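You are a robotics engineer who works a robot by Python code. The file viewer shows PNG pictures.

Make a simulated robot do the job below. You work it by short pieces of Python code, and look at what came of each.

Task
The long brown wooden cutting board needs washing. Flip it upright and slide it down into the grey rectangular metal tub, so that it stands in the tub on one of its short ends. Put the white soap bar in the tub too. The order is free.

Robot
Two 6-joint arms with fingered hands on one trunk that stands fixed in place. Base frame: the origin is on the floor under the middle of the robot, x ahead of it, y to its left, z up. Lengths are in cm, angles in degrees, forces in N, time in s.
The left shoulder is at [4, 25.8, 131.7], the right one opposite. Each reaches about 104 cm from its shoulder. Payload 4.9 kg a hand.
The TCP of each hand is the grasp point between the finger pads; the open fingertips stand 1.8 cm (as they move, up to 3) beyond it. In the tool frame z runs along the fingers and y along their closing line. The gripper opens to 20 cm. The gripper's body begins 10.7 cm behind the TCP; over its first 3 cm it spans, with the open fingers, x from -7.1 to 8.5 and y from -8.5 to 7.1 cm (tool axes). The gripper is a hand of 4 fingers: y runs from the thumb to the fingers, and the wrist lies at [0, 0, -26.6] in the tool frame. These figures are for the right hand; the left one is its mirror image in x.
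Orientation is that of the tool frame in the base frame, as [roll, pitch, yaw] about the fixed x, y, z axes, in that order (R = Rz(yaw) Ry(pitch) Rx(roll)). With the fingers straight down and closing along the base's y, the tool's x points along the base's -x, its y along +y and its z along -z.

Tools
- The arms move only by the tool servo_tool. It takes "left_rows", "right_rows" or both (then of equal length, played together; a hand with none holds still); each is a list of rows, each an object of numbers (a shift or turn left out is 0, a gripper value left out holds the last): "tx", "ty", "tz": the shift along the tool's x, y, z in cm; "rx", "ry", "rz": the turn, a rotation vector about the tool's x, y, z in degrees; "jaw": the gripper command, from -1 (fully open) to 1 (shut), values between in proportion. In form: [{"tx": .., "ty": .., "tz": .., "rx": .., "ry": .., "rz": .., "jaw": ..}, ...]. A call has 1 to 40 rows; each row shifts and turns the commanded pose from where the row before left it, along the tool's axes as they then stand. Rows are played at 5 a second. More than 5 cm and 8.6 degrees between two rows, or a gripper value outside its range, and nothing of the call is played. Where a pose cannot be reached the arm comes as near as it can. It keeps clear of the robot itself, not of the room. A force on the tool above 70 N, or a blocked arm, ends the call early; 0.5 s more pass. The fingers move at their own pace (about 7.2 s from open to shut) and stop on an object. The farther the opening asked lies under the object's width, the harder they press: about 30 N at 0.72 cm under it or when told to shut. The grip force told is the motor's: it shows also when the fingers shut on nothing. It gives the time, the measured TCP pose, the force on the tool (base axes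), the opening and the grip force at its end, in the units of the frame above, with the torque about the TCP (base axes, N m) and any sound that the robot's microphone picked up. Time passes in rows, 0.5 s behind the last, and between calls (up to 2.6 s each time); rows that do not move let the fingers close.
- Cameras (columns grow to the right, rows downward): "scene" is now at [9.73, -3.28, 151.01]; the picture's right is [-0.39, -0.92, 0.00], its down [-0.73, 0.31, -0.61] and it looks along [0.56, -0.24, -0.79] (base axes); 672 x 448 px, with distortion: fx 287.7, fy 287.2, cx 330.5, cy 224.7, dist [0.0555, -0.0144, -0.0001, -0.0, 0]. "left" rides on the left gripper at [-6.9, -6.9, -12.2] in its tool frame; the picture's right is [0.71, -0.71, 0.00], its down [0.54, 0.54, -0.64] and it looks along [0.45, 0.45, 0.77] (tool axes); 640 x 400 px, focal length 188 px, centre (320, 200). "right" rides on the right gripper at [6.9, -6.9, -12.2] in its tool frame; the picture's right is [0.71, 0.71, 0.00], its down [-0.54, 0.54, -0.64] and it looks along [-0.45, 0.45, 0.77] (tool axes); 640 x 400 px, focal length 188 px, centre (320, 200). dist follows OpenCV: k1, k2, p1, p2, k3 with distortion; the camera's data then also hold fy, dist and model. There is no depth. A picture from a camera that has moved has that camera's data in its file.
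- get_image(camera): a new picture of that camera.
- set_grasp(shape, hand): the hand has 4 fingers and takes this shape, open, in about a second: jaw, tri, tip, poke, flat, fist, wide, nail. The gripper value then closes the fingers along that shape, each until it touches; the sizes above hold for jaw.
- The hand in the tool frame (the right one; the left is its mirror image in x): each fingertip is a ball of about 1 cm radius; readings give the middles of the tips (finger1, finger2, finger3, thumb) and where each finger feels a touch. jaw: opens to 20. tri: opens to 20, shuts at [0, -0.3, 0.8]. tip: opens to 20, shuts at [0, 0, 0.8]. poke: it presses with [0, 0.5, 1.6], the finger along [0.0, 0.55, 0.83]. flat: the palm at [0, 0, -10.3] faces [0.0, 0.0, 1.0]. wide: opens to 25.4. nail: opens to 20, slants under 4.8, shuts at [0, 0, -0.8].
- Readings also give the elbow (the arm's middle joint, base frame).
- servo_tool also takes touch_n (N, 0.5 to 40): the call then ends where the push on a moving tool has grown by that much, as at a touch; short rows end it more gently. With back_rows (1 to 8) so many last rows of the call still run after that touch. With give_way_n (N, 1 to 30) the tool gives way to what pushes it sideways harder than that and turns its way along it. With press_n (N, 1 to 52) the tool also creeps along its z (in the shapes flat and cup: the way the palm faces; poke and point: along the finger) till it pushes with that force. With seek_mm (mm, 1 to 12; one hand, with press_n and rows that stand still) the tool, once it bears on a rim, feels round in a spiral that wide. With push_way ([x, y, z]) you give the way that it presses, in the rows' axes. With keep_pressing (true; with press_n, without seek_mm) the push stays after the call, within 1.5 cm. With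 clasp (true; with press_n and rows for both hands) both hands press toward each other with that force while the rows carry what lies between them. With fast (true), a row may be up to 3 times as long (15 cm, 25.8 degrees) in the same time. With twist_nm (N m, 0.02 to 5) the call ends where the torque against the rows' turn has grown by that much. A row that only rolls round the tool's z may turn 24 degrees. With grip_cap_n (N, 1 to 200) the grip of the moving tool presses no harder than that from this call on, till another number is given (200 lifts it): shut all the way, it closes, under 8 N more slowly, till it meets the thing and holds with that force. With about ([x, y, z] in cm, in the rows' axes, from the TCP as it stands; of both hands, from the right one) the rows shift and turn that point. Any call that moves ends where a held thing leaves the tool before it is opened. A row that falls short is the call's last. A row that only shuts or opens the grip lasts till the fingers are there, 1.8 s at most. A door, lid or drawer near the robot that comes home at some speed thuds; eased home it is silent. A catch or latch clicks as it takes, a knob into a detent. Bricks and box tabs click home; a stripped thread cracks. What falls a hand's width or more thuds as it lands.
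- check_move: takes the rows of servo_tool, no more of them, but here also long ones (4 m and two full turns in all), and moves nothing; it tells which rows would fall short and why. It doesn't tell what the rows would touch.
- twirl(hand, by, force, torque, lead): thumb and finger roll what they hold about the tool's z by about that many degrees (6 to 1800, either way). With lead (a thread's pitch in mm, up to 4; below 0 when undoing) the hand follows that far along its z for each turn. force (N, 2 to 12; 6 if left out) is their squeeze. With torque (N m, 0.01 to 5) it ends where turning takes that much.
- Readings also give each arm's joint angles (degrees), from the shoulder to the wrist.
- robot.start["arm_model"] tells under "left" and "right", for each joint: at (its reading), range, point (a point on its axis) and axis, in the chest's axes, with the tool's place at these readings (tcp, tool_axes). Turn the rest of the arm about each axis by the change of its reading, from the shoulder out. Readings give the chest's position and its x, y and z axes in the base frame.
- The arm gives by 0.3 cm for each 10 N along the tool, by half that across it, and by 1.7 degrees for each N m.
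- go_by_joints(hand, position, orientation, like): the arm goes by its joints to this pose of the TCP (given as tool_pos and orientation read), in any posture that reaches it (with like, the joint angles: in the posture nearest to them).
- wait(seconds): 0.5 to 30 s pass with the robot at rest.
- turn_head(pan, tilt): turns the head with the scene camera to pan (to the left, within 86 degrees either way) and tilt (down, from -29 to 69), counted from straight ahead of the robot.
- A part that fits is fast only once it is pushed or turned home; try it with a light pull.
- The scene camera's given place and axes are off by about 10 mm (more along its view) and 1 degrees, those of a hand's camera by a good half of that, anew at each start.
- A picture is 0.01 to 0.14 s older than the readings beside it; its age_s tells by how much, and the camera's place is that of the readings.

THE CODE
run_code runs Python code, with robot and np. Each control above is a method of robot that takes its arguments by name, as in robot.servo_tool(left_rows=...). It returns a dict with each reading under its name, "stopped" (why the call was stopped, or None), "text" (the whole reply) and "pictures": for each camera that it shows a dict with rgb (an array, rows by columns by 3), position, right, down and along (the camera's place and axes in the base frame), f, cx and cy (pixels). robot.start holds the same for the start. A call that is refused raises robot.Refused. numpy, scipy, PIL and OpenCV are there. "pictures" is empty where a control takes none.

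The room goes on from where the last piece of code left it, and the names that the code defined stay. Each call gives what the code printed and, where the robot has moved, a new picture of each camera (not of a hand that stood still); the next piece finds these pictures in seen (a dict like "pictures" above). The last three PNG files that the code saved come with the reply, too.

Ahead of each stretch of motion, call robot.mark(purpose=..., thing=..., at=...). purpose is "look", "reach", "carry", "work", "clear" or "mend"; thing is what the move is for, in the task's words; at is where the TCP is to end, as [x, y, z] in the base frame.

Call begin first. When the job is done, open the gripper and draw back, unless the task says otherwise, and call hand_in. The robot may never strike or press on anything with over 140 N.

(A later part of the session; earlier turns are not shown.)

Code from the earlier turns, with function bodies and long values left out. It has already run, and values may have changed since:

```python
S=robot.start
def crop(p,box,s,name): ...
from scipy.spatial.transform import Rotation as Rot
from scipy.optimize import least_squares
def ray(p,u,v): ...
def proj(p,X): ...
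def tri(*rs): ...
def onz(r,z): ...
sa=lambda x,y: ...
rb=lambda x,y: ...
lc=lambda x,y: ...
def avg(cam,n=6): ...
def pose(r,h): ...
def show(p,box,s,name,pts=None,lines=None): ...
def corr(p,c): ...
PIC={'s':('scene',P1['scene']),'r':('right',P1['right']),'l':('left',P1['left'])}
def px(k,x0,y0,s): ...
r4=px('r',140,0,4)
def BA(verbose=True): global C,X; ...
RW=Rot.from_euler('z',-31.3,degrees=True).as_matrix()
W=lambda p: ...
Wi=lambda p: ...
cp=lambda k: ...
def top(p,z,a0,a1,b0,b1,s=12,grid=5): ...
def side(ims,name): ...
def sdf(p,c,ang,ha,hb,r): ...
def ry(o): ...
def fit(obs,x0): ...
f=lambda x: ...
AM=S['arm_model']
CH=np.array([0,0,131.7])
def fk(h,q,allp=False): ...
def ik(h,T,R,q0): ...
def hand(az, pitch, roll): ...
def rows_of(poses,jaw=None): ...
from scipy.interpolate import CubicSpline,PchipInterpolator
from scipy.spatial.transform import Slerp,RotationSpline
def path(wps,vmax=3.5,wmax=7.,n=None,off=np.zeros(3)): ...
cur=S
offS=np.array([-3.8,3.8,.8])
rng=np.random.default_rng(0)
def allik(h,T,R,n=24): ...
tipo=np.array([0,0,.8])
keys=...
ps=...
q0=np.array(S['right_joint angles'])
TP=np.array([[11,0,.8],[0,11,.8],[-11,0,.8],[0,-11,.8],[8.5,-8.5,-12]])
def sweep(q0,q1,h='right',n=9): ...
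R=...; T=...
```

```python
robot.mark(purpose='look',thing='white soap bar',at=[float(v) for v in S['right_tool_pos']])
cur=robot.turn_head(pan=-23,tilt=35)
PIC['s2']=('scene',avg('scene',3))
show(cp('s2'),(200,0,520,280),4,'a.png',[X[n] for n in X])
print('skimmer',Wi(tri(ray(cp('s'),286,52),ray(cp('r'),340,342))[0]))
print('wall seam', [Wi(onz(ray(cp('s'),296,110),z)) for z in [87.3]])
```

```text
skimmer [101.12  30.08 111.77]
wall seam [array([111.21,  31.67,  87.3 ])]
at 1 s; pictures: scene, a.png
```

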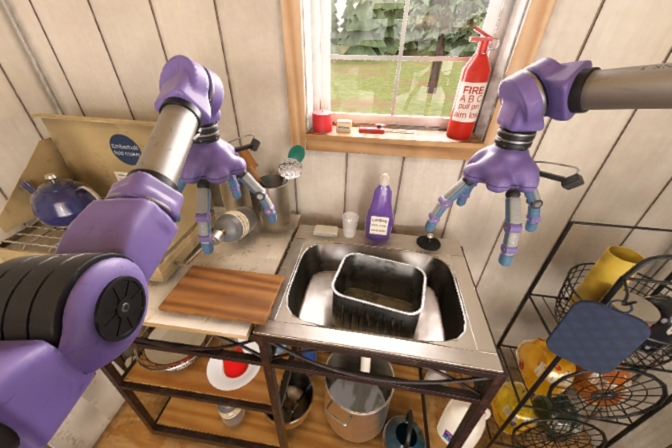

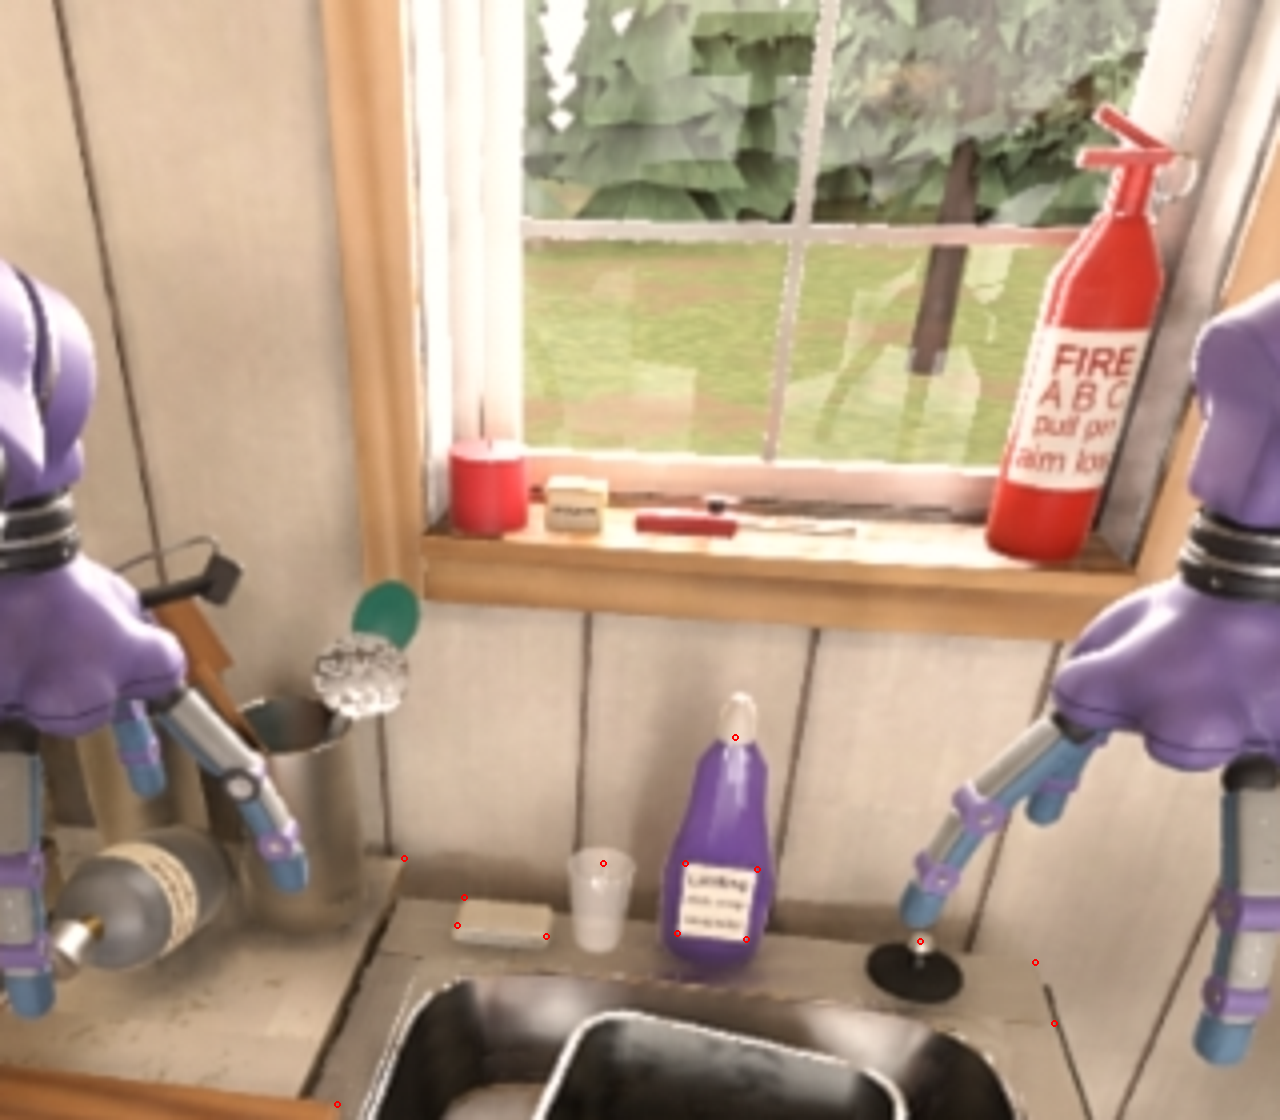

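```python
print('rack foot',Wi(onz(ry(r4(400,130)),0)))
for n,uv in {'top corner':(570,222),'holder':(598,335),'holder L':(548,332),'front':(600,430),'edge':(670,340)}.items():
    print(n,[Wi(onz(ray(cp('s2'),*uv),z)).round(0) for z in [110,95,80,60]])
show(cp('s'),(440,110,672,360),5,'a.png')
show(cp('s2'),(460,200,672,448),5,'b.png')
show(cp('r'),(0,0,320,160),4,'c.png')
for p,pt in [([80,7,112],30),([82,9,110],32)]:
    R=hand(8,pt,-45);T=W(p);q,e=ik('right',T,R,[22,7,0,114,19,-103,96]);print(q,e);sweep(q0,q,n=11)
    T0=pose(S,'right')[0];u=(T-T0)/np.linalg.norm(T-T0)
    print('dev',max(np.linalg.norm(np.cross(fk('right',q0+(q-q0)*s)[0]-T0,u)) for s in np.linspace(0,1,21)))
```

```text
rack foot [ 95.92 -56.39   0.  ]
top corner [array([ 84., -49., 110.]), array([110., -67.,  95.]), array([135., -85.,  80.]), array([ 168., -109.,   60.])]
holder [array([ 49., -36., 110.]), array([ 62., -50.,  95.]), array([ 75., -64.,  80.]), array([ 91., -82.,  60.])]
holder L [array([ 48., -29., 110.]), array([ 61., -40.,  95.]), array([ 73., -51.,  80.]), array([ 90., -66.,  60.])]
front [array([ 34., -28., 110.]), array([ 42., -40.,  95.]), array([ 49., -51.,  80.]), array([ 59., -65.,  60.])]
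edge [array([ 50., -47., 110.]), array([ 63., -65.,  95.]), array([ 76., -82.,  80.]), array([  94., -106.,   60.])]
[ 22.47   1.61   0.   114.46   9.96 -95.83  90.56] 3.580716651031031e-14
    0.0 tcp [ 71. -22. 116.] z [-0.  0. -1.] wr [ 71. -22. 142.] el [ 39. -45. 149.] tips max a 82.0 min z 115.0
    0.1 tcp [ 73. -14. 114.] z [ 0.1  0.4 -0.9] wr [ 71. -24. 138.] el [ 39. -48. 143.] tips max a 84.0 min z 109.0
    0.2 tcp [ 76.  -6. 116.] z [ 0.2  0.7 -0.7] wr [ 70. -25. 134.] el [ 39. -50. 135.] tips max a 86.0 min z 108.0
    0.3 tcp [ 79.  -1. 121.] z [ 0.4  0.9 -0.3] wr [ 69. -24. 129.] el [ 39. -50. 128.] tips max a 89.0 min z 111.0
    0.4 tcp [ 82.   1. 126.] z [0.5 0.9 0. ] wr [ 68. -22. 126.] el [ 39. -48. 121.] tips max a 91.0 min z 115.0
    0.5 tcp [ 85.  -1. 130.] z [0.7 0.7 0.3] wr [ 67. -19. 123.] el [ 38. -45. 114.] tips max a 93.0 min z 117.0
    0.6 tcp [ 88.  -3. 130.] z [0.8 0.4 0.3] wr [ 66. -15. 121.] el [ 38. -40. 108.] tips max a 94.0 min z 119.0
    0.7 tcp [ 89.  -5. 127.] z [0.9 0.2 0.3] wr [ 64. -10. 120.] el [ 37. -34. 103.] tips max a 93.0 min z 117.0
    0.8 tcp [ 89.  -4. 122.] z [1.  0.1 0. ] wr [ 62.  -5. 121.] el [ 36. -27. 100.] tips max a 90.0 min z 112.0
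    0.9 tcp [ 86.   1. 116.] z [ 1.   0.  -0.3] wr [ 60.  -1. 123.] el [ 34. -19.  99.] tips max a 89.0 min z 108.0
    1.0 tcp [ 80.   7. 112.] z [ 0.9  0.1 -0.5] wr [ 57.   4. 125.] el [ 32. -12.  98.] tips max a 86.0 min z 105.0
dev 20.393207473835
[ 25.05   0.39   0.   108.1    8.27 -93.44  90.25] 5.241466616340706e-14
    0.0 tcp [ 71. -22. 116.] z [-0.  0. -1.] wr [ 71. -22. 142.] el [ 39. -45. 149.] tips max a 82.0 min z 115.0
    0.1 tcp [ 74. -14. 114.] z [ 0.1  0.4 -0.9] wr [ 71. -25. 138.] el [ 39. -48. 142.] tips max a 84.0 min z 109.0
    0.2 tcp [ 77.  -7. 116.] z [ 0.2  0.7 -0.7] wr [ 71. -26. 134.] el [ 39. -50. 135.] tips max a 87.0 min z 109.0
    0.3 tcp [ 80.  -2. 121.] z [ 0.4  0.9 -0.3] wr [ 70. -25. 130.] el [ 39. -50. 128.] tips max a 90.0 min z 112.0
    0.4 tcp [ 84.  -1. 126.] z [0.5 0.8 0. ] wr [ 70. -23. 126.] el [ 39. -48. 120.] tips max a 93.0 min z 115.0
    0.5 tcp [ 88.  -2. 130.] z [0.7 0.7 0.3] wr [ 69. -20. 123.] el [ 39. -44. 114.] tips max a 95.0 min z 117.0
    0.6 tcp [ 90.  -5. 129.] z [0.9 0.4 0.3] wr [ 68. -15. 120.] el [ 38. -39. 108.] tips max a 96.0 min z 118.0
    0.7 tcp [ 92.  -6. 126.] z [1.  0.2 0.2] wr [ 66. -10. 119.] el [ 38. -33. 103.] tips max a 95.0 min z 116.0
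    0.8 tcp [ 91.  -4. 120.] z [ 1.  0. -0.] wr [ 65.  -5. 120.] el [ 37. -26. 100.] tips max a 92.0 min z 111.0
    0.9 tcp [ 88.   1. 114.] z [ 1.   0.  -0.3] wr [ 62.   1. 121.] el [ 35. -18.  99.] tips max a 91.0 min z 106.0
    1.0 tcp [ 82.   9. 110.] z [ 0.8  0.1 -0.5] wr [ 60.   6. 124.] el [ 33. -10.  99.] tips max a 88.0 min z 103.0
dev 21.451995300348127
at 1 s; pictures: a.png, b.png, c.png
```

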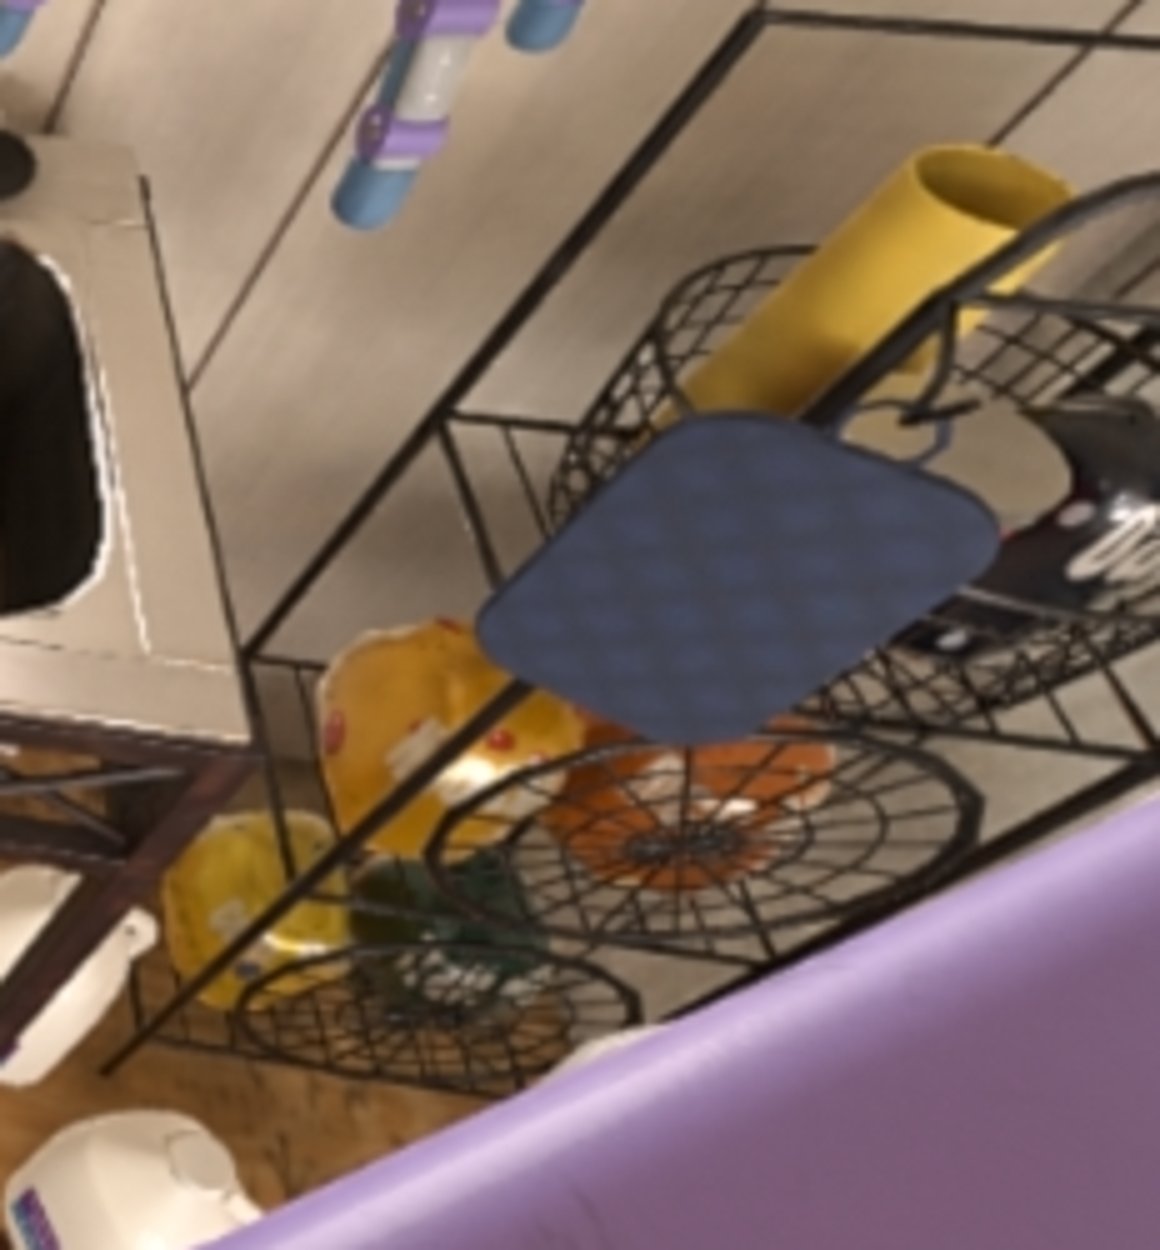

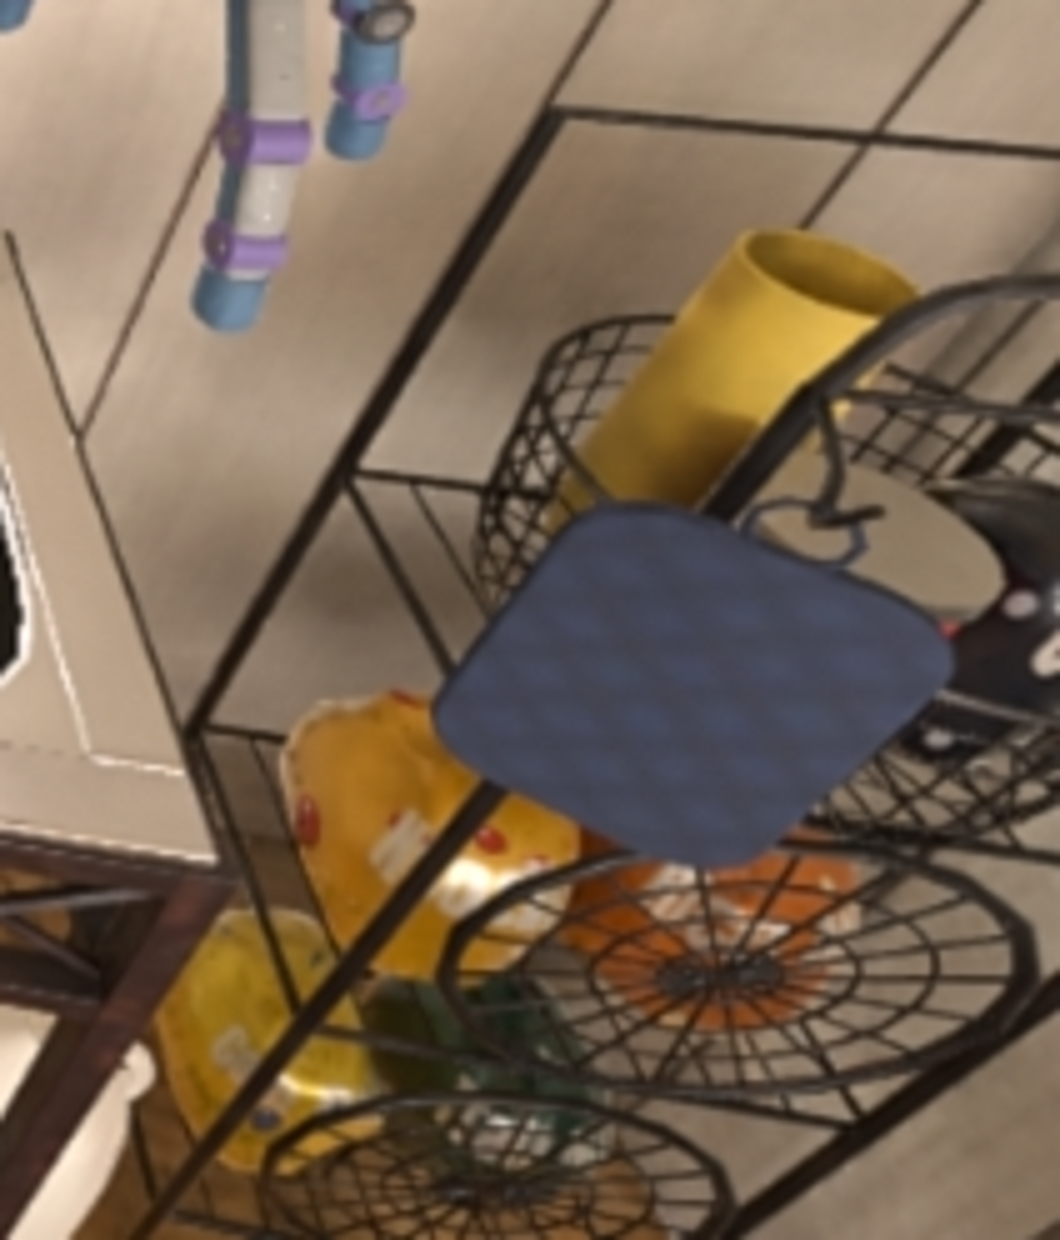

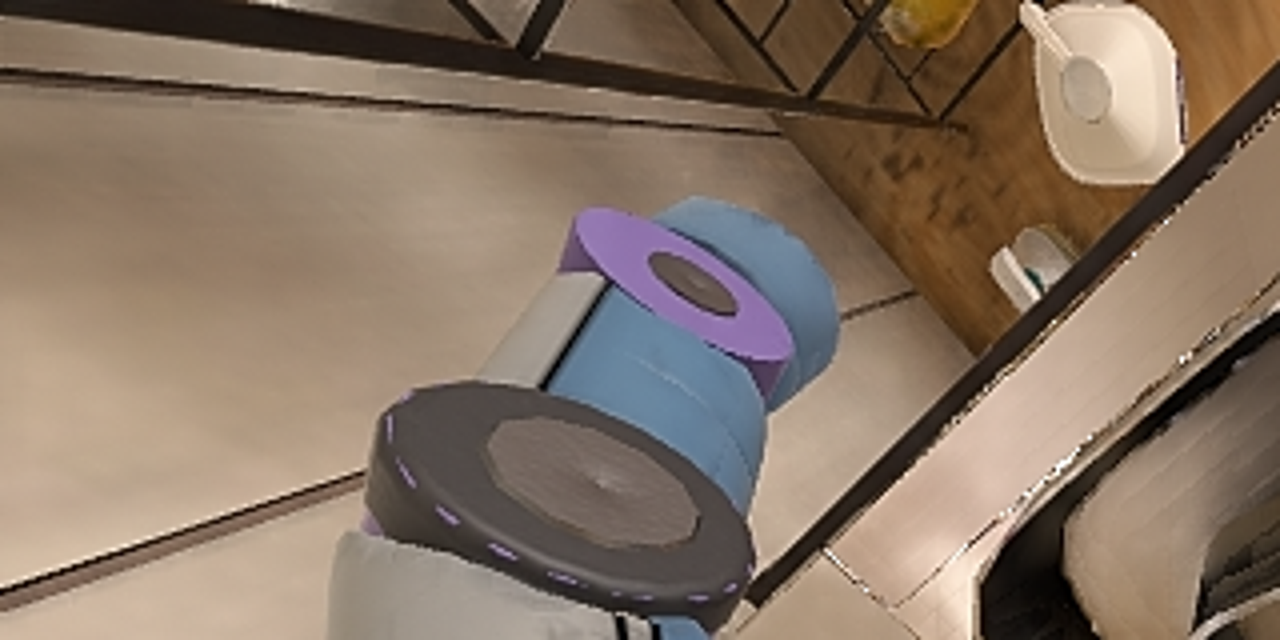

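```python
print('rack front foot',Wi(onz(ray(cp('s'),461,325),0)),'table foot',Wi(onz(ray(cp('s'),140,378),0)))
def mark(pu,th,T): robot.mark(purpose=pu,thing=th,at=[float(v) for v in T])
def eul(R): return [float(v) for v in Rot.from_matrix(R).as_euler('xyz',degrees=True)]
def brief(r,h='right'):
    print('stopped:',r['stopped'],'| room',Wi(r[h+'_tool_pos']),{k[len(h)+1:]:v for k,v in r.items() if k.startswith(h)},[ (k,v) for k,v in r.items() if 'sound' in k])
T0,R0=pose(cur,'left')
ax=W(Rot.from_euler('z',35,degrees=True).apply([0,1,0]))
RL=Rot.from_rotvec(-np.radians(30)*ax).as_matrix()@Rot.from_euler('z',26,degrees=True).as_matrix()@R0
TL=W([42,60,116]);ps=path([(T0,R0),(TL,RL)]);q=cur['left_joint angles']
for p in ps:
    q,e=ik('left',*p,q);print(q.round(0),round(e,2),Wi(fk('left',q,True)[2][3]).round(0))
chk=robot.check_move(left_rows=rows_of(ps))['text'];print(chk)
if 'short' not in chk:
    mark('clear','cutting board',TL)
    cur=robot.servo_tool(left_rows=rows_of(ps));brief(cur,'left')
    R=hand(8,30,-45);T=W([80,7,113.5]);q,e=ik('right',T,R,[22,7,0,114,19,-103,96]);print(q,e)
    mark('reach','white soap bar',T)
    cur=robot.go_by_joints(hand='right',position=[float(v) for v in T],orientation=eul(R),like=[float(v) for v in q]);brief(cur)
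```

```text
rack front foot [ 70.93 -56.47   0.  ] table foot [23.7  91.07  0.  ]
[  82.  -23.    0.   30.  117.  147. -150.] 0.16 [ 27.  30. 130.]
[  78.  -23.    0.   36.  111.  153. -155.] 0.08 [ 27.  29. 128.]
[  73.  -23.    0.   47.   98.  163. -166.] 0.0 [ 26.  29. 125.]
[  69.  -22.    0.   55.   95.  164. -167.] 1.44 [ 26.  30. 122.]
[  62.  -21.    0.   66.   92.  164. -169.] 2.54 [ 25.  30. 118.]
[  57.  -19.    0.   76.   90.  164. -171.] 3.03 [ 23.  30. 115.]
[  52.  -18.    0.   85.   89.  164. -172.] 3.14 [ 22.  30. 112.]
[  49.  -15.    0.   92.   90.  164. -171.] 3.03 [ 20.  31. 110.]
[  46.  -11.    0.   97.   94.  164. -170.] 2.77 [ 18.  33. 109.]
[  44.   -5.    0.  102.   99.  164. -167.] 2.35 [ 16.  36. 107.]
[  42.    1.    0.  106.  105.  164. -163.] 1.73 [ 13.  39. 106.]
[  41.    5.    0.  108.  109.  164. -160.] 1.2 [ 11.  41. 106.]
[  41.    6.    0.  109.  111.  164. -159.] 0.94 [ 11.  41. 106.]
left hand would fall short: row 3, 4, 5, 6, 7, 8, 9, 10 (row 3: joint 2, 5 at its end (1 is at the shoulder); short by 2.9 cm and 3.0 degrees; no clear posture reaches the last pose from here; it does with the tool turned by [-13.0, -1.0, -7.0] degrees about the base axes)
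left fingertips at the last pose, as now bent (base frame): [[76.9, 30.1, 120.8], [66.6, 40.4, 115.3], [57.9, 28.7, 109.8], [68.2, 18.4, 115.4]]
at 1 s; pictures: scene
```

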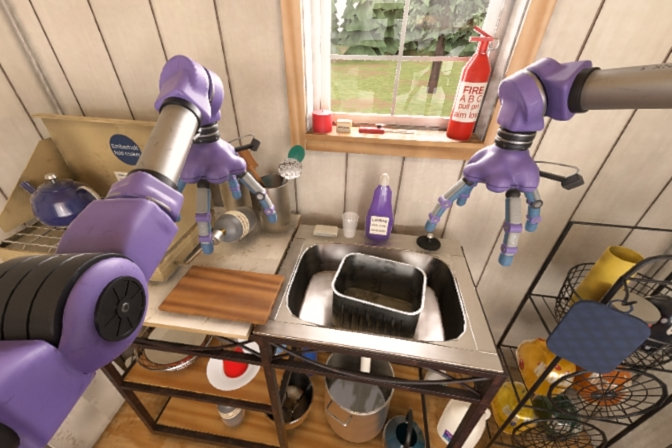

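```python
ql0=np.array(cur['left_joint angles']);ql1=np.array([32,3,0,112,113,135,-148.])
sweep(ql0,ql1,'left',9)
ps=path([pose(cur,'left')]+[fk('left',ql0+(ql1-ql0)*s) for s in [.25,.5,.75,1]]);print(len(ps))
print(robot.check_move(left_rows=rows_of(ps))['text'])
```

```text
0.0 tcp [ 65.  36. 115.] z [-0.  0. -1.] wr [ 65.  36. 142.] el [ 27.  29. 130.] tips max a 75.0 min z 115.0
    0.12 tcp [ 64.  41. 114.] z [ 0.1  0.  -1. ] wr [ 62.  40. 141.] el [ 26.  31. 126.] tips max a 75.0 min z 113.0
    0.25 tcp [ 63.  46. 113.] z [ 0.2  0.1 -1. ] wr [ 59.  44. 139.] el [ 25.  33. 122.] tips max a 74.0 min z 111.0
    0.38 tcp [ 61.  51. 112.] z [ 0.2  0.1 -1. ] wr [ 55.  48. 138.] el [ 23.  34. 118.] tips max a 71.0 min z 109.0
    0.5 tcp [ 58.  55. 111.] z [ 0.3  0.2 -0.9] wr [ 51.  50. 136.] el [ 21.  35. 114.] tips max a 68.0 min z 107.0
    0.62 tcp [ 54.  59. 111.] z [ 0.3  0.3 -0.9] wr [ 46.  52. 135.] el [ 19.  36. 111.] tips max a 63.0 min z 106.0
    0.75 tcp [ 49.  62. 110.] z [ 0.3  0.4 -0.9] wr [ 41.  52. 134.] el [ 15.  37. 107.] tips max a 58.0 min z 105.0
    0.88 tcp [ 44.  65. 111.] z [ 0.3  0.5 -0.8] wr [ 36.  52. 133.] el [ 12.  37. 104.] tips max a 53.0 min z 105.0
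    1.0 tcp [ 39.  66. 112.] z [ 0.3  0.6 -0.8] wr [ 31.  50. 132.] el [  8.  37. 102.] tips max a 47.0 min z 105.0
16
every row is in reach
left fingertips at the last pose, as now bent (base frame): [[77.0, 35.4, 117.9], [66.5, 46.4, 114.7], [59.3, 36.5, 105.0], [69.8, 25.6, 108.2]]
at 1 s; pictures: scene
```

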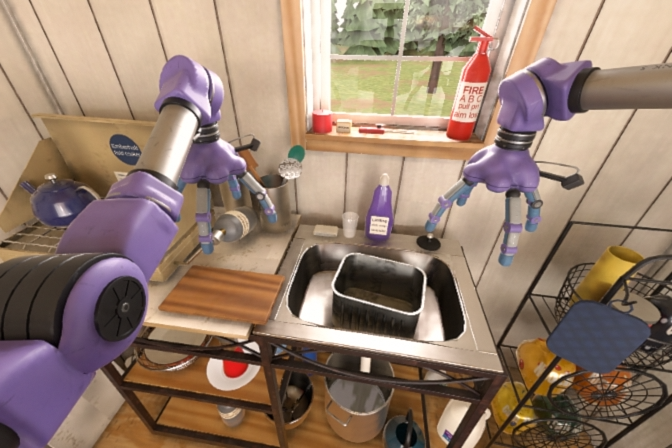

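```python
ql1=np.array([36,1,0,110,113,132,-148.])
def qls(s):
    q=ql0+(ql1-ql0)*s;q[1]=ql0[1]+(ql1[1]-ql0[1])*s**1.7;q[0]+=3*np.sin(np.pi*s);return q
ps=path([pose(cur,'left')]+[fk('left',qls(s)) for s in [.25,.5,.75,1]])
print(np.array([Wi(p) for p,R in ps])[::2])
chk=robot.check_move(left_rows=rows_of(ps))['text'];print(chk)
if 'short' not in chk:
    mark('clear','cutting board',ps[-1][0])
    cur=robot.servo_tool(left_rows=rows_of(ps));brief(cur,'left')
    R=hand(8,30,-45);T=W([80,7,113.5]);q,e=ik('right',T,R,[22,7,0,114,19,-103,96]);print(q,e)
    mark('reach','white soap bar',T)
    cur=robot.go_by_joints(hand='right',position=[float(v) for v in T],orientation=eul(R),like=[float(v) for v in q]);brief(cur)
```

```text
[[ 64.54  35.68 115.53]
 [ 65.4   37.95 116.6 ]
 [ 64.97  43.5  117.54]
 [ 62.08  50.07 117.67]
 [ 57.79  55.46 116.94]
 [ 52.87  60.14 116.11]
 [ 47.15  63.82 115.72]
 [ 42.38  65.89 115.56]]
every row is in reach
left fingertips at the last pose, as now bent (base frame): [[78.9, 34.2, 121.9], [68.8, 45.5, 118.3], [61.9, 36.0, 108.1], [72.0, 24.8, 111.7]]
stopped: None | room [ 41.59  66.16 115.63] {'tool_pos': [69.91, 34.92, 115.63], 'orientation': [157.2, 38.9, 174.1], 'wrist_force': [0.1, -0.8, -0.9], 'torque': [0.05, 0.0, -0.01], 'finger_gap': 19.99, 'grasp_force': 0.1, 'shape': 'jaw', 'fingertips': [[-11.0, -0.03, 0.81], [0.02, 11.04, 0.69], [10.94, -0.03, 0.78], [-0.01, -11.0, 0.87]], 'joint angles': [36.0, 0.9, 0.0, 110.1, 112.9, 132.1, -148.2], 'elbow': [28.78, 26.38, 103.44], "joints allow a turn about the tool's z of": [20.0, -320.0]} []
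[ 24.09   1.63   0.   114.79  11.16 -98.27  90.93] 3.3997985516078677e-14
Traceback (most recent call last):
  File "code15", line 13, in <module>
    cur=robot.go_by_joints(hand='right',position=[float(v) for v in T],orientation=eul(R),like=[float(v) for v in q]);brief(cur)
Refused: it found no way there; nothing moved
at 5 s; pictures: scene, left
```

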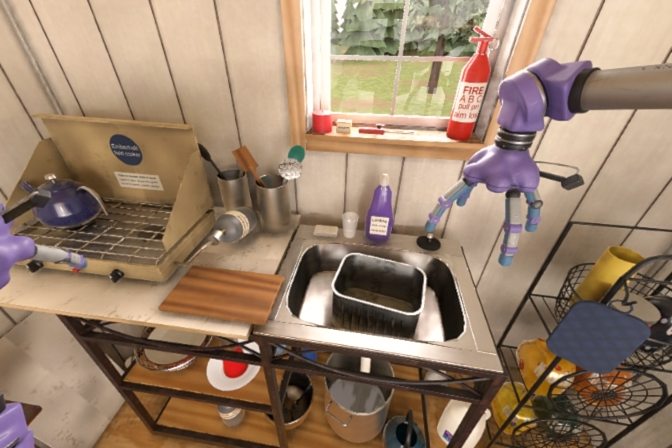

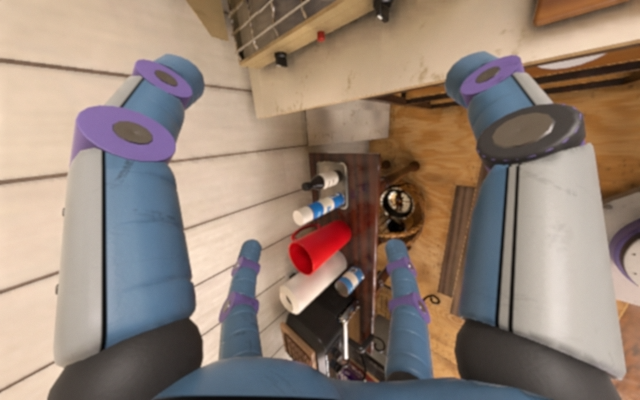

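```python
q0=np.array(cur['right_joint angles']);T0=pose(cur,'right')[0]
def devs(q):
    ss=np.linspace(0,1,21);F=[fk('right',q0+(q-q0)*s) for s in ss];Ts=np.array([f[0] for f in F]);u=Ts[-1]-Ts[0]
    t=np.clip((Ts-Ts[0])@u/(u@u),0,1)
    tp=np.concatenate([Wi(T+TP@R.T) for T,R in F])
    return np.array([np.linalg.norm(Ts-Ts[0]-t[:,None]*u,axis=1).max(),np.linalg.norm(Ts-Ts[0]-ss[:,None]*u,axis=1).max(),min(Ts[0,2],Ts[-1,2])-Ts[:,2].min(),tp[:,0].max(),tp[:,2].min()])
print(devs(q))
out=[]
for p in [[80,7,114],[80,7,120],[80,12,118],[76,5,118],[80,0,120],[84,10,120],[76,12,114]]:
  for az,pt in [(8,30),(8,15),(30,30),(30,15),(30,0),(50,15)]:
    qq,e=ik('right',W(p),hand(az,pt,-45),[22,7,0,114,19,-103,96])
    if e<.1: print(p,az,pt,qq.round(0),devs(qq).round(1))
```

```text
[ 20.64  21.02   0.    94.05 106.36]
[80, 7, 114] 8 30 [ 25.   2.   0. 115.  12. -99.  91.] [ 20.7  21.1   0.2  94.1 106.9]
[80, 7, 114] 8 15 [ 15.  -1.   0. 117.  -7. -72.  84.] [ 13.5  15.7   1.9  90.7 105.5]
[80, 7, 114] 30 30 [ 21.  24.   0. 117.  45. -91.  84.] [ 21.4  21.9   0.   94.9 106.9]
[80, 7, 114] 30 15 [ 11.  26.   0. 119.  29. -63.  79.] [ 14.4  16.3   0.5  91.4 106.3]
[80, 7, 114] 30 0 [  4.  24.   0. 117.  10. -36.  78.] [  8.5  13.    2.1  88.7 104.5]
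[80, 7, 114] 50 15 [  9.  45.   0. 112.  65. -46.  55.] [ 16.6  17.7   0.   93.7 106.3]
[80, 7, 120] 8 30 [  32.    2.    0.  115.   16. -109.   93.] [ 21.7  22.6   1.2  94.2 109.6]
[80, 7, 120] 8 15 [ 21.  -1.   0. 119.  -2. -81.  83.] [ 14.1  16.9   2.7  90.8 107.1]
[80, 7, 120] 30 30 [  29.   25.    0.  117.   51. -101.   88.] [ 22.3  23.4   0.7  95.2 110.7]
[80, 7, 120] 30 15 [ 17.  28.   0. 121.  36. -73.  82.] [ 14.8  17.6   1.6  91.8 108.7]
[80, 7, 120] 30 0 [  9.  27.   0. 120.  16. -45.  80.] [  8.2  14.1   2.9  88.9 106.3]
[80, 7, 120] 50 15 [ 15.  48.   0. 114.  68. -52.  61.] [ 16.2  18.5   0.7  93.8 110.1]
[80, 12, 118] 8 30 [  32.   -8.    0.  110.    4. -100.   88.] [ 21.4  21.5   1.6  95.  108.8]
[80, 12, 118] 8 15 [ 22. -11.   0. 114. -13. -73.  79.] [ 13.5  14.7   3.3  91.5 106. ]
[80, 12, 118] 30 30 [  30.   12.    0.  113.   40. -100.   81.] [ 22.8  22.8   0.9  95.9 110. ]
[80, 12, 118] 30 15 [ 19.  13.   0. 117.  27. -72.  73.] [ 15.6  16.4   2.   92.6 108. ]
[80, 12, 118] 30 0 [ 11.  12.   0. 116.  13. -44.  67.] [  9.1  12.    3.3  89.9 105.7]
[80, 12, 118] 50 15 [ 19.  32.   0. 112.  61. -61.  57.] [ 18.2  18.6   0.9  95.3 109.7]
[76, 5, 118] 8 30 [  25.    1.    0.  123.   16. -110.   93.] [ 20.5  21.9   2.   91.4 108.4]
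[76, 5, 118] 8 15 [ 14.  -3.   0. 127.  -3. -80.  82.] [ 12.9  17.7   3.9  87.4 105.4]
[76, 5, 118] 30 30 [ 21.  31.   0. 125.  53. -99.  94.] [ 20.5  22.4   1.   92.1 109.7]
[76, 5, 118] 30 15 [  8.  36.   0. 128.  34. -70.  90.] [ 12.7  17.7   2.3  88.  107.5]
[76, 5, 118] 30 0 [ -0.  33.   0. 127.   9. -43.  91.] [  6.7  15.2   4.1  84.8 104.3]
[76, 5, 118] 50 15 [  2.  65.   0. 121.  59. -36.  74.] [ 11.6  16.8   1.3  87.8 108.8]
[80, 0, 120] 8 30 [  27.   20.    0.  121.   34. -113.  104.] [ 20.7  23.9   1.   93.6 110.2]
[80, 0, 120] 8 15 [ 17.  19.   0. 125.  13. -87.  96.] [ 13.8  19.6   2.2  90.3 108. ]
[80, 0, 120] 30 30 [ 21.  49.   0. 120.  62. -87.  95.] [ 19.2  23.3   0.5  93.6 111. ]
[80, 0, 120] 30 15 [  6.  60.   0. 124.  39. -57. 102.] [ 11.4  18.3   1.4  89.3 108.9]
[80, 0, 120] 30 0 [ -3.  57.   0. 123.   5. -39. 116.] [  8.8  15.2   3.2  86.8 105.7]
[84, 10, 120] 8 30 [  37.    0.    0.  106.   12. -102.   91.] [ 23.   23.2   0.9  97.2 110.3]
[84, 10, 120] 8 15 [ 27.  -2.   0. 110.  -5. -77.  83.] [ 15.3  16.4   2.1  94.3 108.1]
[84, 10, 120] 30 30 [ 34.  18.   0. 108.  45. -98.  81.] [ 24.1  24.3   0.5  98.1 111.1]
[84, 10, 120] 30 15 [ 24.  20.   0. 112.  33. -71.  75.] [ 16.8  17.7   1.1  95.3 109.3]
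[84, 10, 120] 30 0 [ 16.  20.   0. 112.  18. -44.  70.] [ 10.3  12.5   2.1  93.  107.3]
[84, 10, 120] 50 15 [ 24.  36.   0. 105.  67. -60.  53.] [ 19.9  20.4   0.5  98.2 110.8]
[76, 12, 114] 8 30 [ 23. -14.   0. 116.  -4. -95.  83.] [ 19.   19.1   1.2  92.  106.8]
[76, 12, 114] 8 15 [ 13. -18.   0. 118. -20. -65.  74.] [ 11.3  13.7   3.5  88.  103.2]
[76, 12, 114] 30 30 [ 22.   8.   0. 120.  35. -97.  79.] [ 20.7  20.8   0.   93.1 106.9]
[76, 12, 114] 30 15 [ 11.   9.   0. 122.  22. -69.  70.] [ 13.8  15.    1.4  89.3 105.9]
[76, 12, 114] 30 0 [  4.   8.   0. 120.   9. -39.  64.] [  7.7  12.4   3.1  86.2 103.2]
[76, 12, 114] 50 15 [ 11.  32.   0. 117.  56. -56.  58.] [ 16.1  16.7   0.   91.8 106.3]
at 5 s; pictures: none, as the robot has not moved
```

```python
R=hand(10,18,-45);T=W([81,9,112]);q,e=ik('right',T,R,[22,7,0,114,19,-103,96]);print(q,e,devs(q))
mark('reach','white soap bar',T)
cur=robot.go_by_joints(hand='right',position=[float(v) for v in T],orientation=eul(R),like=[float(v) for v in q]);brief(cur)
PIC['r2']=('right',avg('right',3));PIC['s3']=('scene',avg('scene',3));ST={'r2':cur}
show(cp('r2'),(140,0,520,300),4,'a.png',[X[n] for n in X])
```

```text
[ 16.8   -1.41   0.   113.62  -4.03 -72.33  82.81] 7.1377533561282955e-12 [ 14.85  15.69   0.    92.37 104.36]
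Traceback (most recent call last):
  File "code17", line 4, in <module>
    cur=robot.go_by_joints(hand='right',position=[float(v) for v in T],orientation=eul(R),like=[float(v) for v in q]);brief(cur)
Refused: it found no way there; nothing moved
at 5 s; pictures: scene
```

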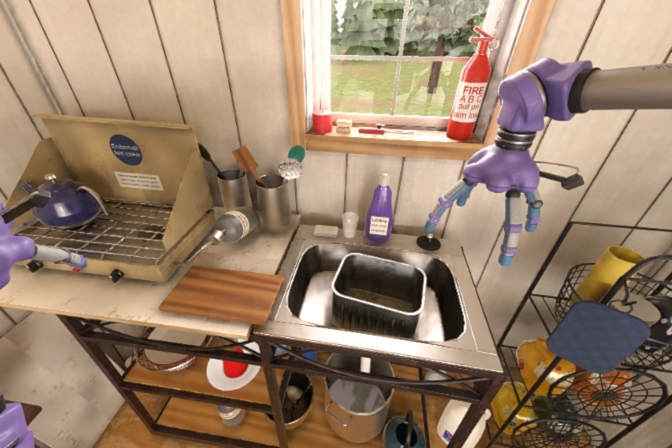

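```python
for p,az,pt in [([81,9,112],10,18),([80,7,113.5],8,30),([80,7,120],30,15),([84,10,120],8,15),([84,5,118],20,15)]:
    R=hand(az,pt,-45);T=W(p)
    r=robot.check_move(right_rows=rows_of([pose(cur,'right'),(T,R)]));print(p,az,pt,r['text'].split('\n')[0])
print({k:v for k,v in r.items() if k!='pictures'})
```

```text
[81, 9, 112] 10 18 right hand would fall short: row 1 (row 1: the arm can't take that pose from this posture; short by 21.7 cm and 95.0 degrees; another posture of the arm reaches the last pose)
[80, 7, 113.5] 8 30 right hand would fall short: row 1 (row 1: joint 6 at its end (1 is at the shoulder); short by 14.9 cm and 70.0 degrees; another posture of the arm reaches the last pose)
[80, 7, 120] 30 15 right hand would fall short: row 1 (row 1: the arm can't take that pose from this posture; short by 17.1 cm and 73.0 degrees; another posture of the arm reaches the last pose)
[84, 10, 120] 8 15 right hand would fall short: row 1 (row 1: joint 6 at its end (1 is at the shoulder); short by 17.7 cm and 75.0 degrees; another posture of the arm reaches the last pose)
[84, 5, 118] 20 15 right hand would fall short: row 1 (row 1: the arm can't take that pose from this posture; short by 18.5 cm and 84.0 degrees; another posture of the arm reaches the last pose)
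{'stopped': None, 'text': "right hand would fall short: row 1 (row 1: the arm can't take that pose from this posture; short by 18.5 cm and 84.0 degrees; another posture of the arm reaches the last pose)\nright fingertips at the last pose, as now bent (base frame): [[78.5, -32.4, 125.2], [75.5, -47.5, 125.2], [71.6, -46.7, 110.3], [74.6, -31.5, 110.2]]", 'right hand would fall short': "row 1 (row 1: the arm can't take that pose from this posture; short by 18.5 cm and 84.0 degrees; another posture of the arm reaches the last pose)", 'right fingertips at the last pose, as now bent (base frame)': [[78.5, -32.4, 125.2], [75.5, -47.5, 125.2], [71.6, -46.7, 110.3], [74.6, -31.5, 110.2]]}
at 5 s; pictures: scene
```

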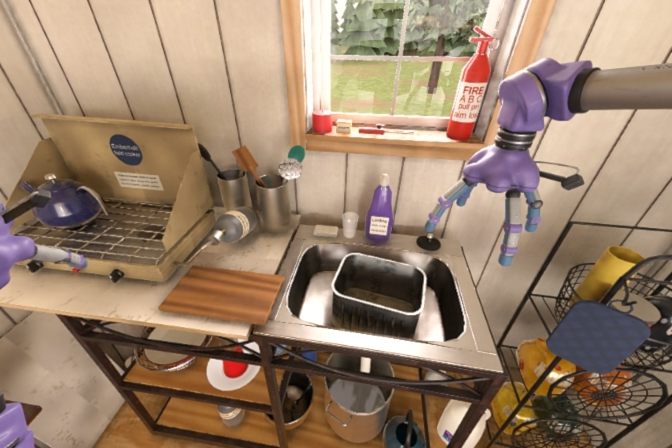

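```python
done=False
for p,az,pt in [([82,10,117],10,15),([81,10,117],15,8),([80,9,117],20,0),([80,10,121],20,5),([76,10,118],20,5),([76,8,116],25,0)]:
    R=hand(az,pt,-45);T=W(p);q,e=ik('right',T,R,[22,7,0,114,19,-103,96]);print(p,az,pt,q.round(0),devs(q))
    mark('reach','white soap bar',T)
    try:
        cur=robot.go_by_joints(hand='right',position=[float(v) for v in T],orientation=eul(R),like=[float(v) for v in q]);brief(cur);done=True;break
    except robot.Refused as ex: print('  ',ex)
if done:
    PIC['r2']=('right',avg('right',3));PIC['s3']=('scene',avg('scene',3));ST={'r2':cur}
    show(cp('r2'),(140,0,520,300),4,'a.png',[X[n] for n in X])
```

```text
[82, 10, 117] 10 15 [ 22.  -2.   0. 113.  -5. -73.  81.] [ 14.32  15.47   2.69  92.7  106.8 ]
   it found no way there; nothing moved
[81, 10, 117] 15 8 [ 16.   1.   0. 116.  -4. -61.  77.] [ 11.04  13.53   3.51  90.72 105.59]
   it found no way there; nothing moved
[80, 9, 117] 20 0 [  9.   8.   0. 118.  -4. -46.  77.] [  7.88  12.93   4.22  88.67 104.27]
   it found no way there; nothing moved
[80, 10, 121] 20 5 [ 16.   6.   0. 120.   5. -62.  75.] [ 10.35  13.97   3.03  89.77 106.23]
   it found no way there; nothing moved
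[76, 10, 118] 20 5 [  9.  -0.   0. 125.   1. -58.  71.] [  8.92  14.45   4.61  86.28 104.1 ]
   it found no way there; nothing moved
[76, 8, 116] 25 0 [  2.  13.   0. 124.   2. -44.  77.] [  7.15  14.34   5.01  85.26 103.16]
   it found no way there; nothing moved
at 5 s; pictures: scene
```

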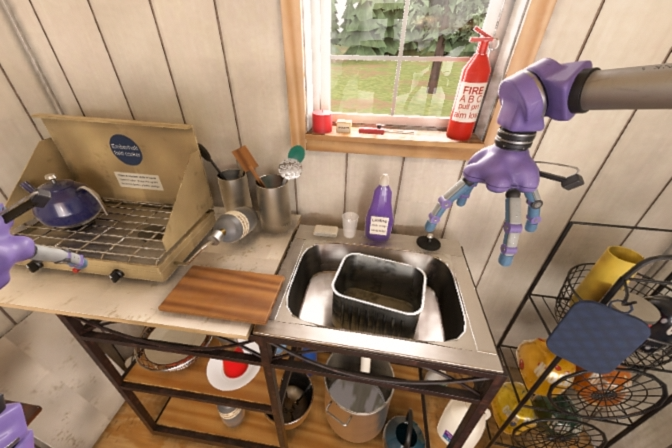

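```python
offS=np.array([-3.8,-3.8,.8])
Rg=hand(8,30,-45);Tg=W([100.2,17.8,87.5])-Rg@offS
print(Wi(Rg@offS),ik('right',Tg,Rg,[54,2,0,30,-26,-37,98]))
R=hand(10,18,-45);T=W([81,9,112]);q1,e=ik('right',T,R,[22,7,0,114,19,-103,96])
for n in [20,25,30,36]:
    ps=[pose(cur,'right')]+[fk('right',q0+(q1-q0)*s) for s in np.linspace(0,1,n+1)[1:]]
    rw=rows_of(ps);print(n,max(np.linalg.norm([r['rx'],r['ry'],r['rz']]) for r in rw))
    print(robot.check_move(right_rows=rows_of(ps+[(Tg,Rg)]))['text'].split('\n')[0])
```

```text
[-1.97 -0.28 -5.05] (array([ 54.46,   2.13,   0.  ,  30.38, -25.87, -37.18,  97.92]), np.float64(3.552858155635426e-11))
20 11.115376626260275
every row is in reach
25 8.89415028557675
every row is in reach
30 7.413142382897261
every row is in reach
36 6.177851270290216
every row is in reach
at 5 s; pictures: scene
```

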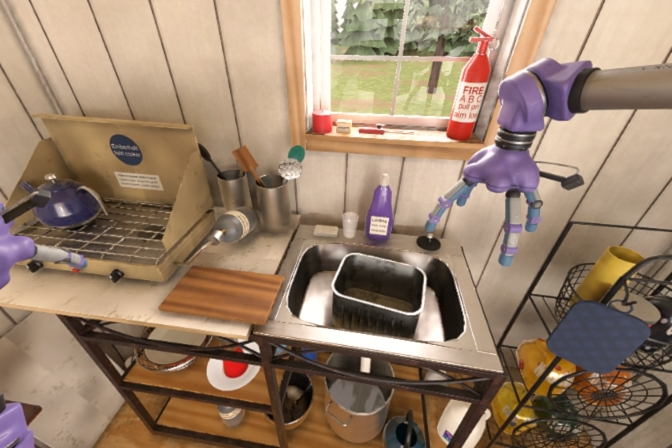

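```python
Rp=hand(8,28,-45);Tp=W([90,15.5,98])-Rp@offS;q2,e=ik('right',Tp,Rp,q1);print(q2,e)
qs=[q0+(q1-q0)*s for s in [0,.25,.5,.75,.93]]+[q2];tt=[0,7,14,21,26.5,35.5]
sp=PchipInterpolator(tt,np.array(qs));N=38
v=np.minimum(1,np.minimum(np.arange(N)+.7,np.arange(N)[::-1]+.7)/2.5);s=np.r_[0,np.cumsum(v)]/v.sum()*tt[-1]
ps=[pose(cur,'right')]+[fk('right',sp(u)) for u in s[1:]]
rw=rows_of(ps,-.48)
print(max(np.linalg.norm([r['rx'],r['ry'],r['rz']]) for r in rw),max(np.linalg.norm([r['tx'],r['ty'],r['tz']]) for r in rw))
for T,R in ps[::3]:
    tp=Wi(T+TP@R.T);print(Wi(T).round(0),tp[tp[:,0].argmax()].round(0),tp[tp[:,2].argmin()].round(0))
chk=robot.check_move(right_rows=rows_of(ps+[(Tg,Rg)]))['text'];print(chk)
if 'short' not in chk:
    mark('reach','white soap bar',Tp)
    cur=robot.servo_tool(right_rows=rw);brief(cur)
    PIC['r2']=('right',avg('right',3));PIC['s3']=('scene',avg('scene',3));ST={'r2':cur}
    show(cp('r2'),(140,0,520,300),4,'a.png',[X[n] for n in X])
```

```text
[ 33.61  -1.04   0.    80.36  -7.7  -66.5   89.  ] 5.563780321036354e-14
7.8496152711100295 2.9117328544695784
[ 71. -22. 116.] [ 82. -20. 115.] [ 73. -33. 115.]
[ 72. -17. 113.] [ 83. -15. 114.] [ 75. -27. 110.]
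[ 74.  -9. 113.] [ 84.  -7. 115.] [ 78. -17. 106.]
[ 76.  -2. 116.] [ 86.  -2. 120.] [ 80.  -8. 107.]
[ 79.   2. 120.] [ 89.  -1. 125.] [ 83.  -1. 110.]
[ 82.   3. 124.] [ 91.  -3. 128.] [ 72.  -3. 112.]
[ 85.   1. 126.] [ 92.  -7. 127.] [ 73.   2. 114.]
[ 87.   0. 125.] [ 92.  -9. 122.] [ 89.   4. 115.]
[ 87.   1. 120.] [ 90.  -8. 115.] [ 88.   6. 110.]
[ 84.   4. 115.] [ 87.  -2. 123.] [ 83.  11. 106.]
[ 85.   7. 115.] [ 88.  -0. 123.] [ 83.  14. 107.]
[ 87.  11. 111.] [ 91.   4. 118.] [ 85.  18. 103.]
[ 91.  15. 105.] [ 96.   8. 112.] [89.  7. 98.]
every row is in reach
right fingertips at the last pose, as now bent (base frame): [[103.8, -32.4, 98.8], [97.8, -46.5, 98.8], [90.7, -43.5, 85.4], [96.8, -29.3, 85.3]]
stopped: None | room [ 91.72  15.79 103.35] {'tool_pos': [86.57, -34.16, 103.35], 'orientation': [126.9, -38.7, 41.8], 'wrist_force': [0.0, -0.2, -0.8], 'torque': [-0.01, 0.03, 0.01], 'finger_gap': 14.61, 'grasp_force': 0.0, 'shape': 'jaw', 'fingertips': [[8.38, 0.02, 0.77], [0.03, 8.41, 0.84], [-8.36, -0.03, 0.81], [0.06, -8.3, 0.81]], 'joint angles': [33.5, -1.0, 0.0, 80.6, -7.5, -66.4, 88.8], 'elbow': [27.35, -25.24, 102.46], "joints allow a turn about the tool's z of": [80.0, -260.0]} []
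at 13 s; pictures: scene, right, a.png
```

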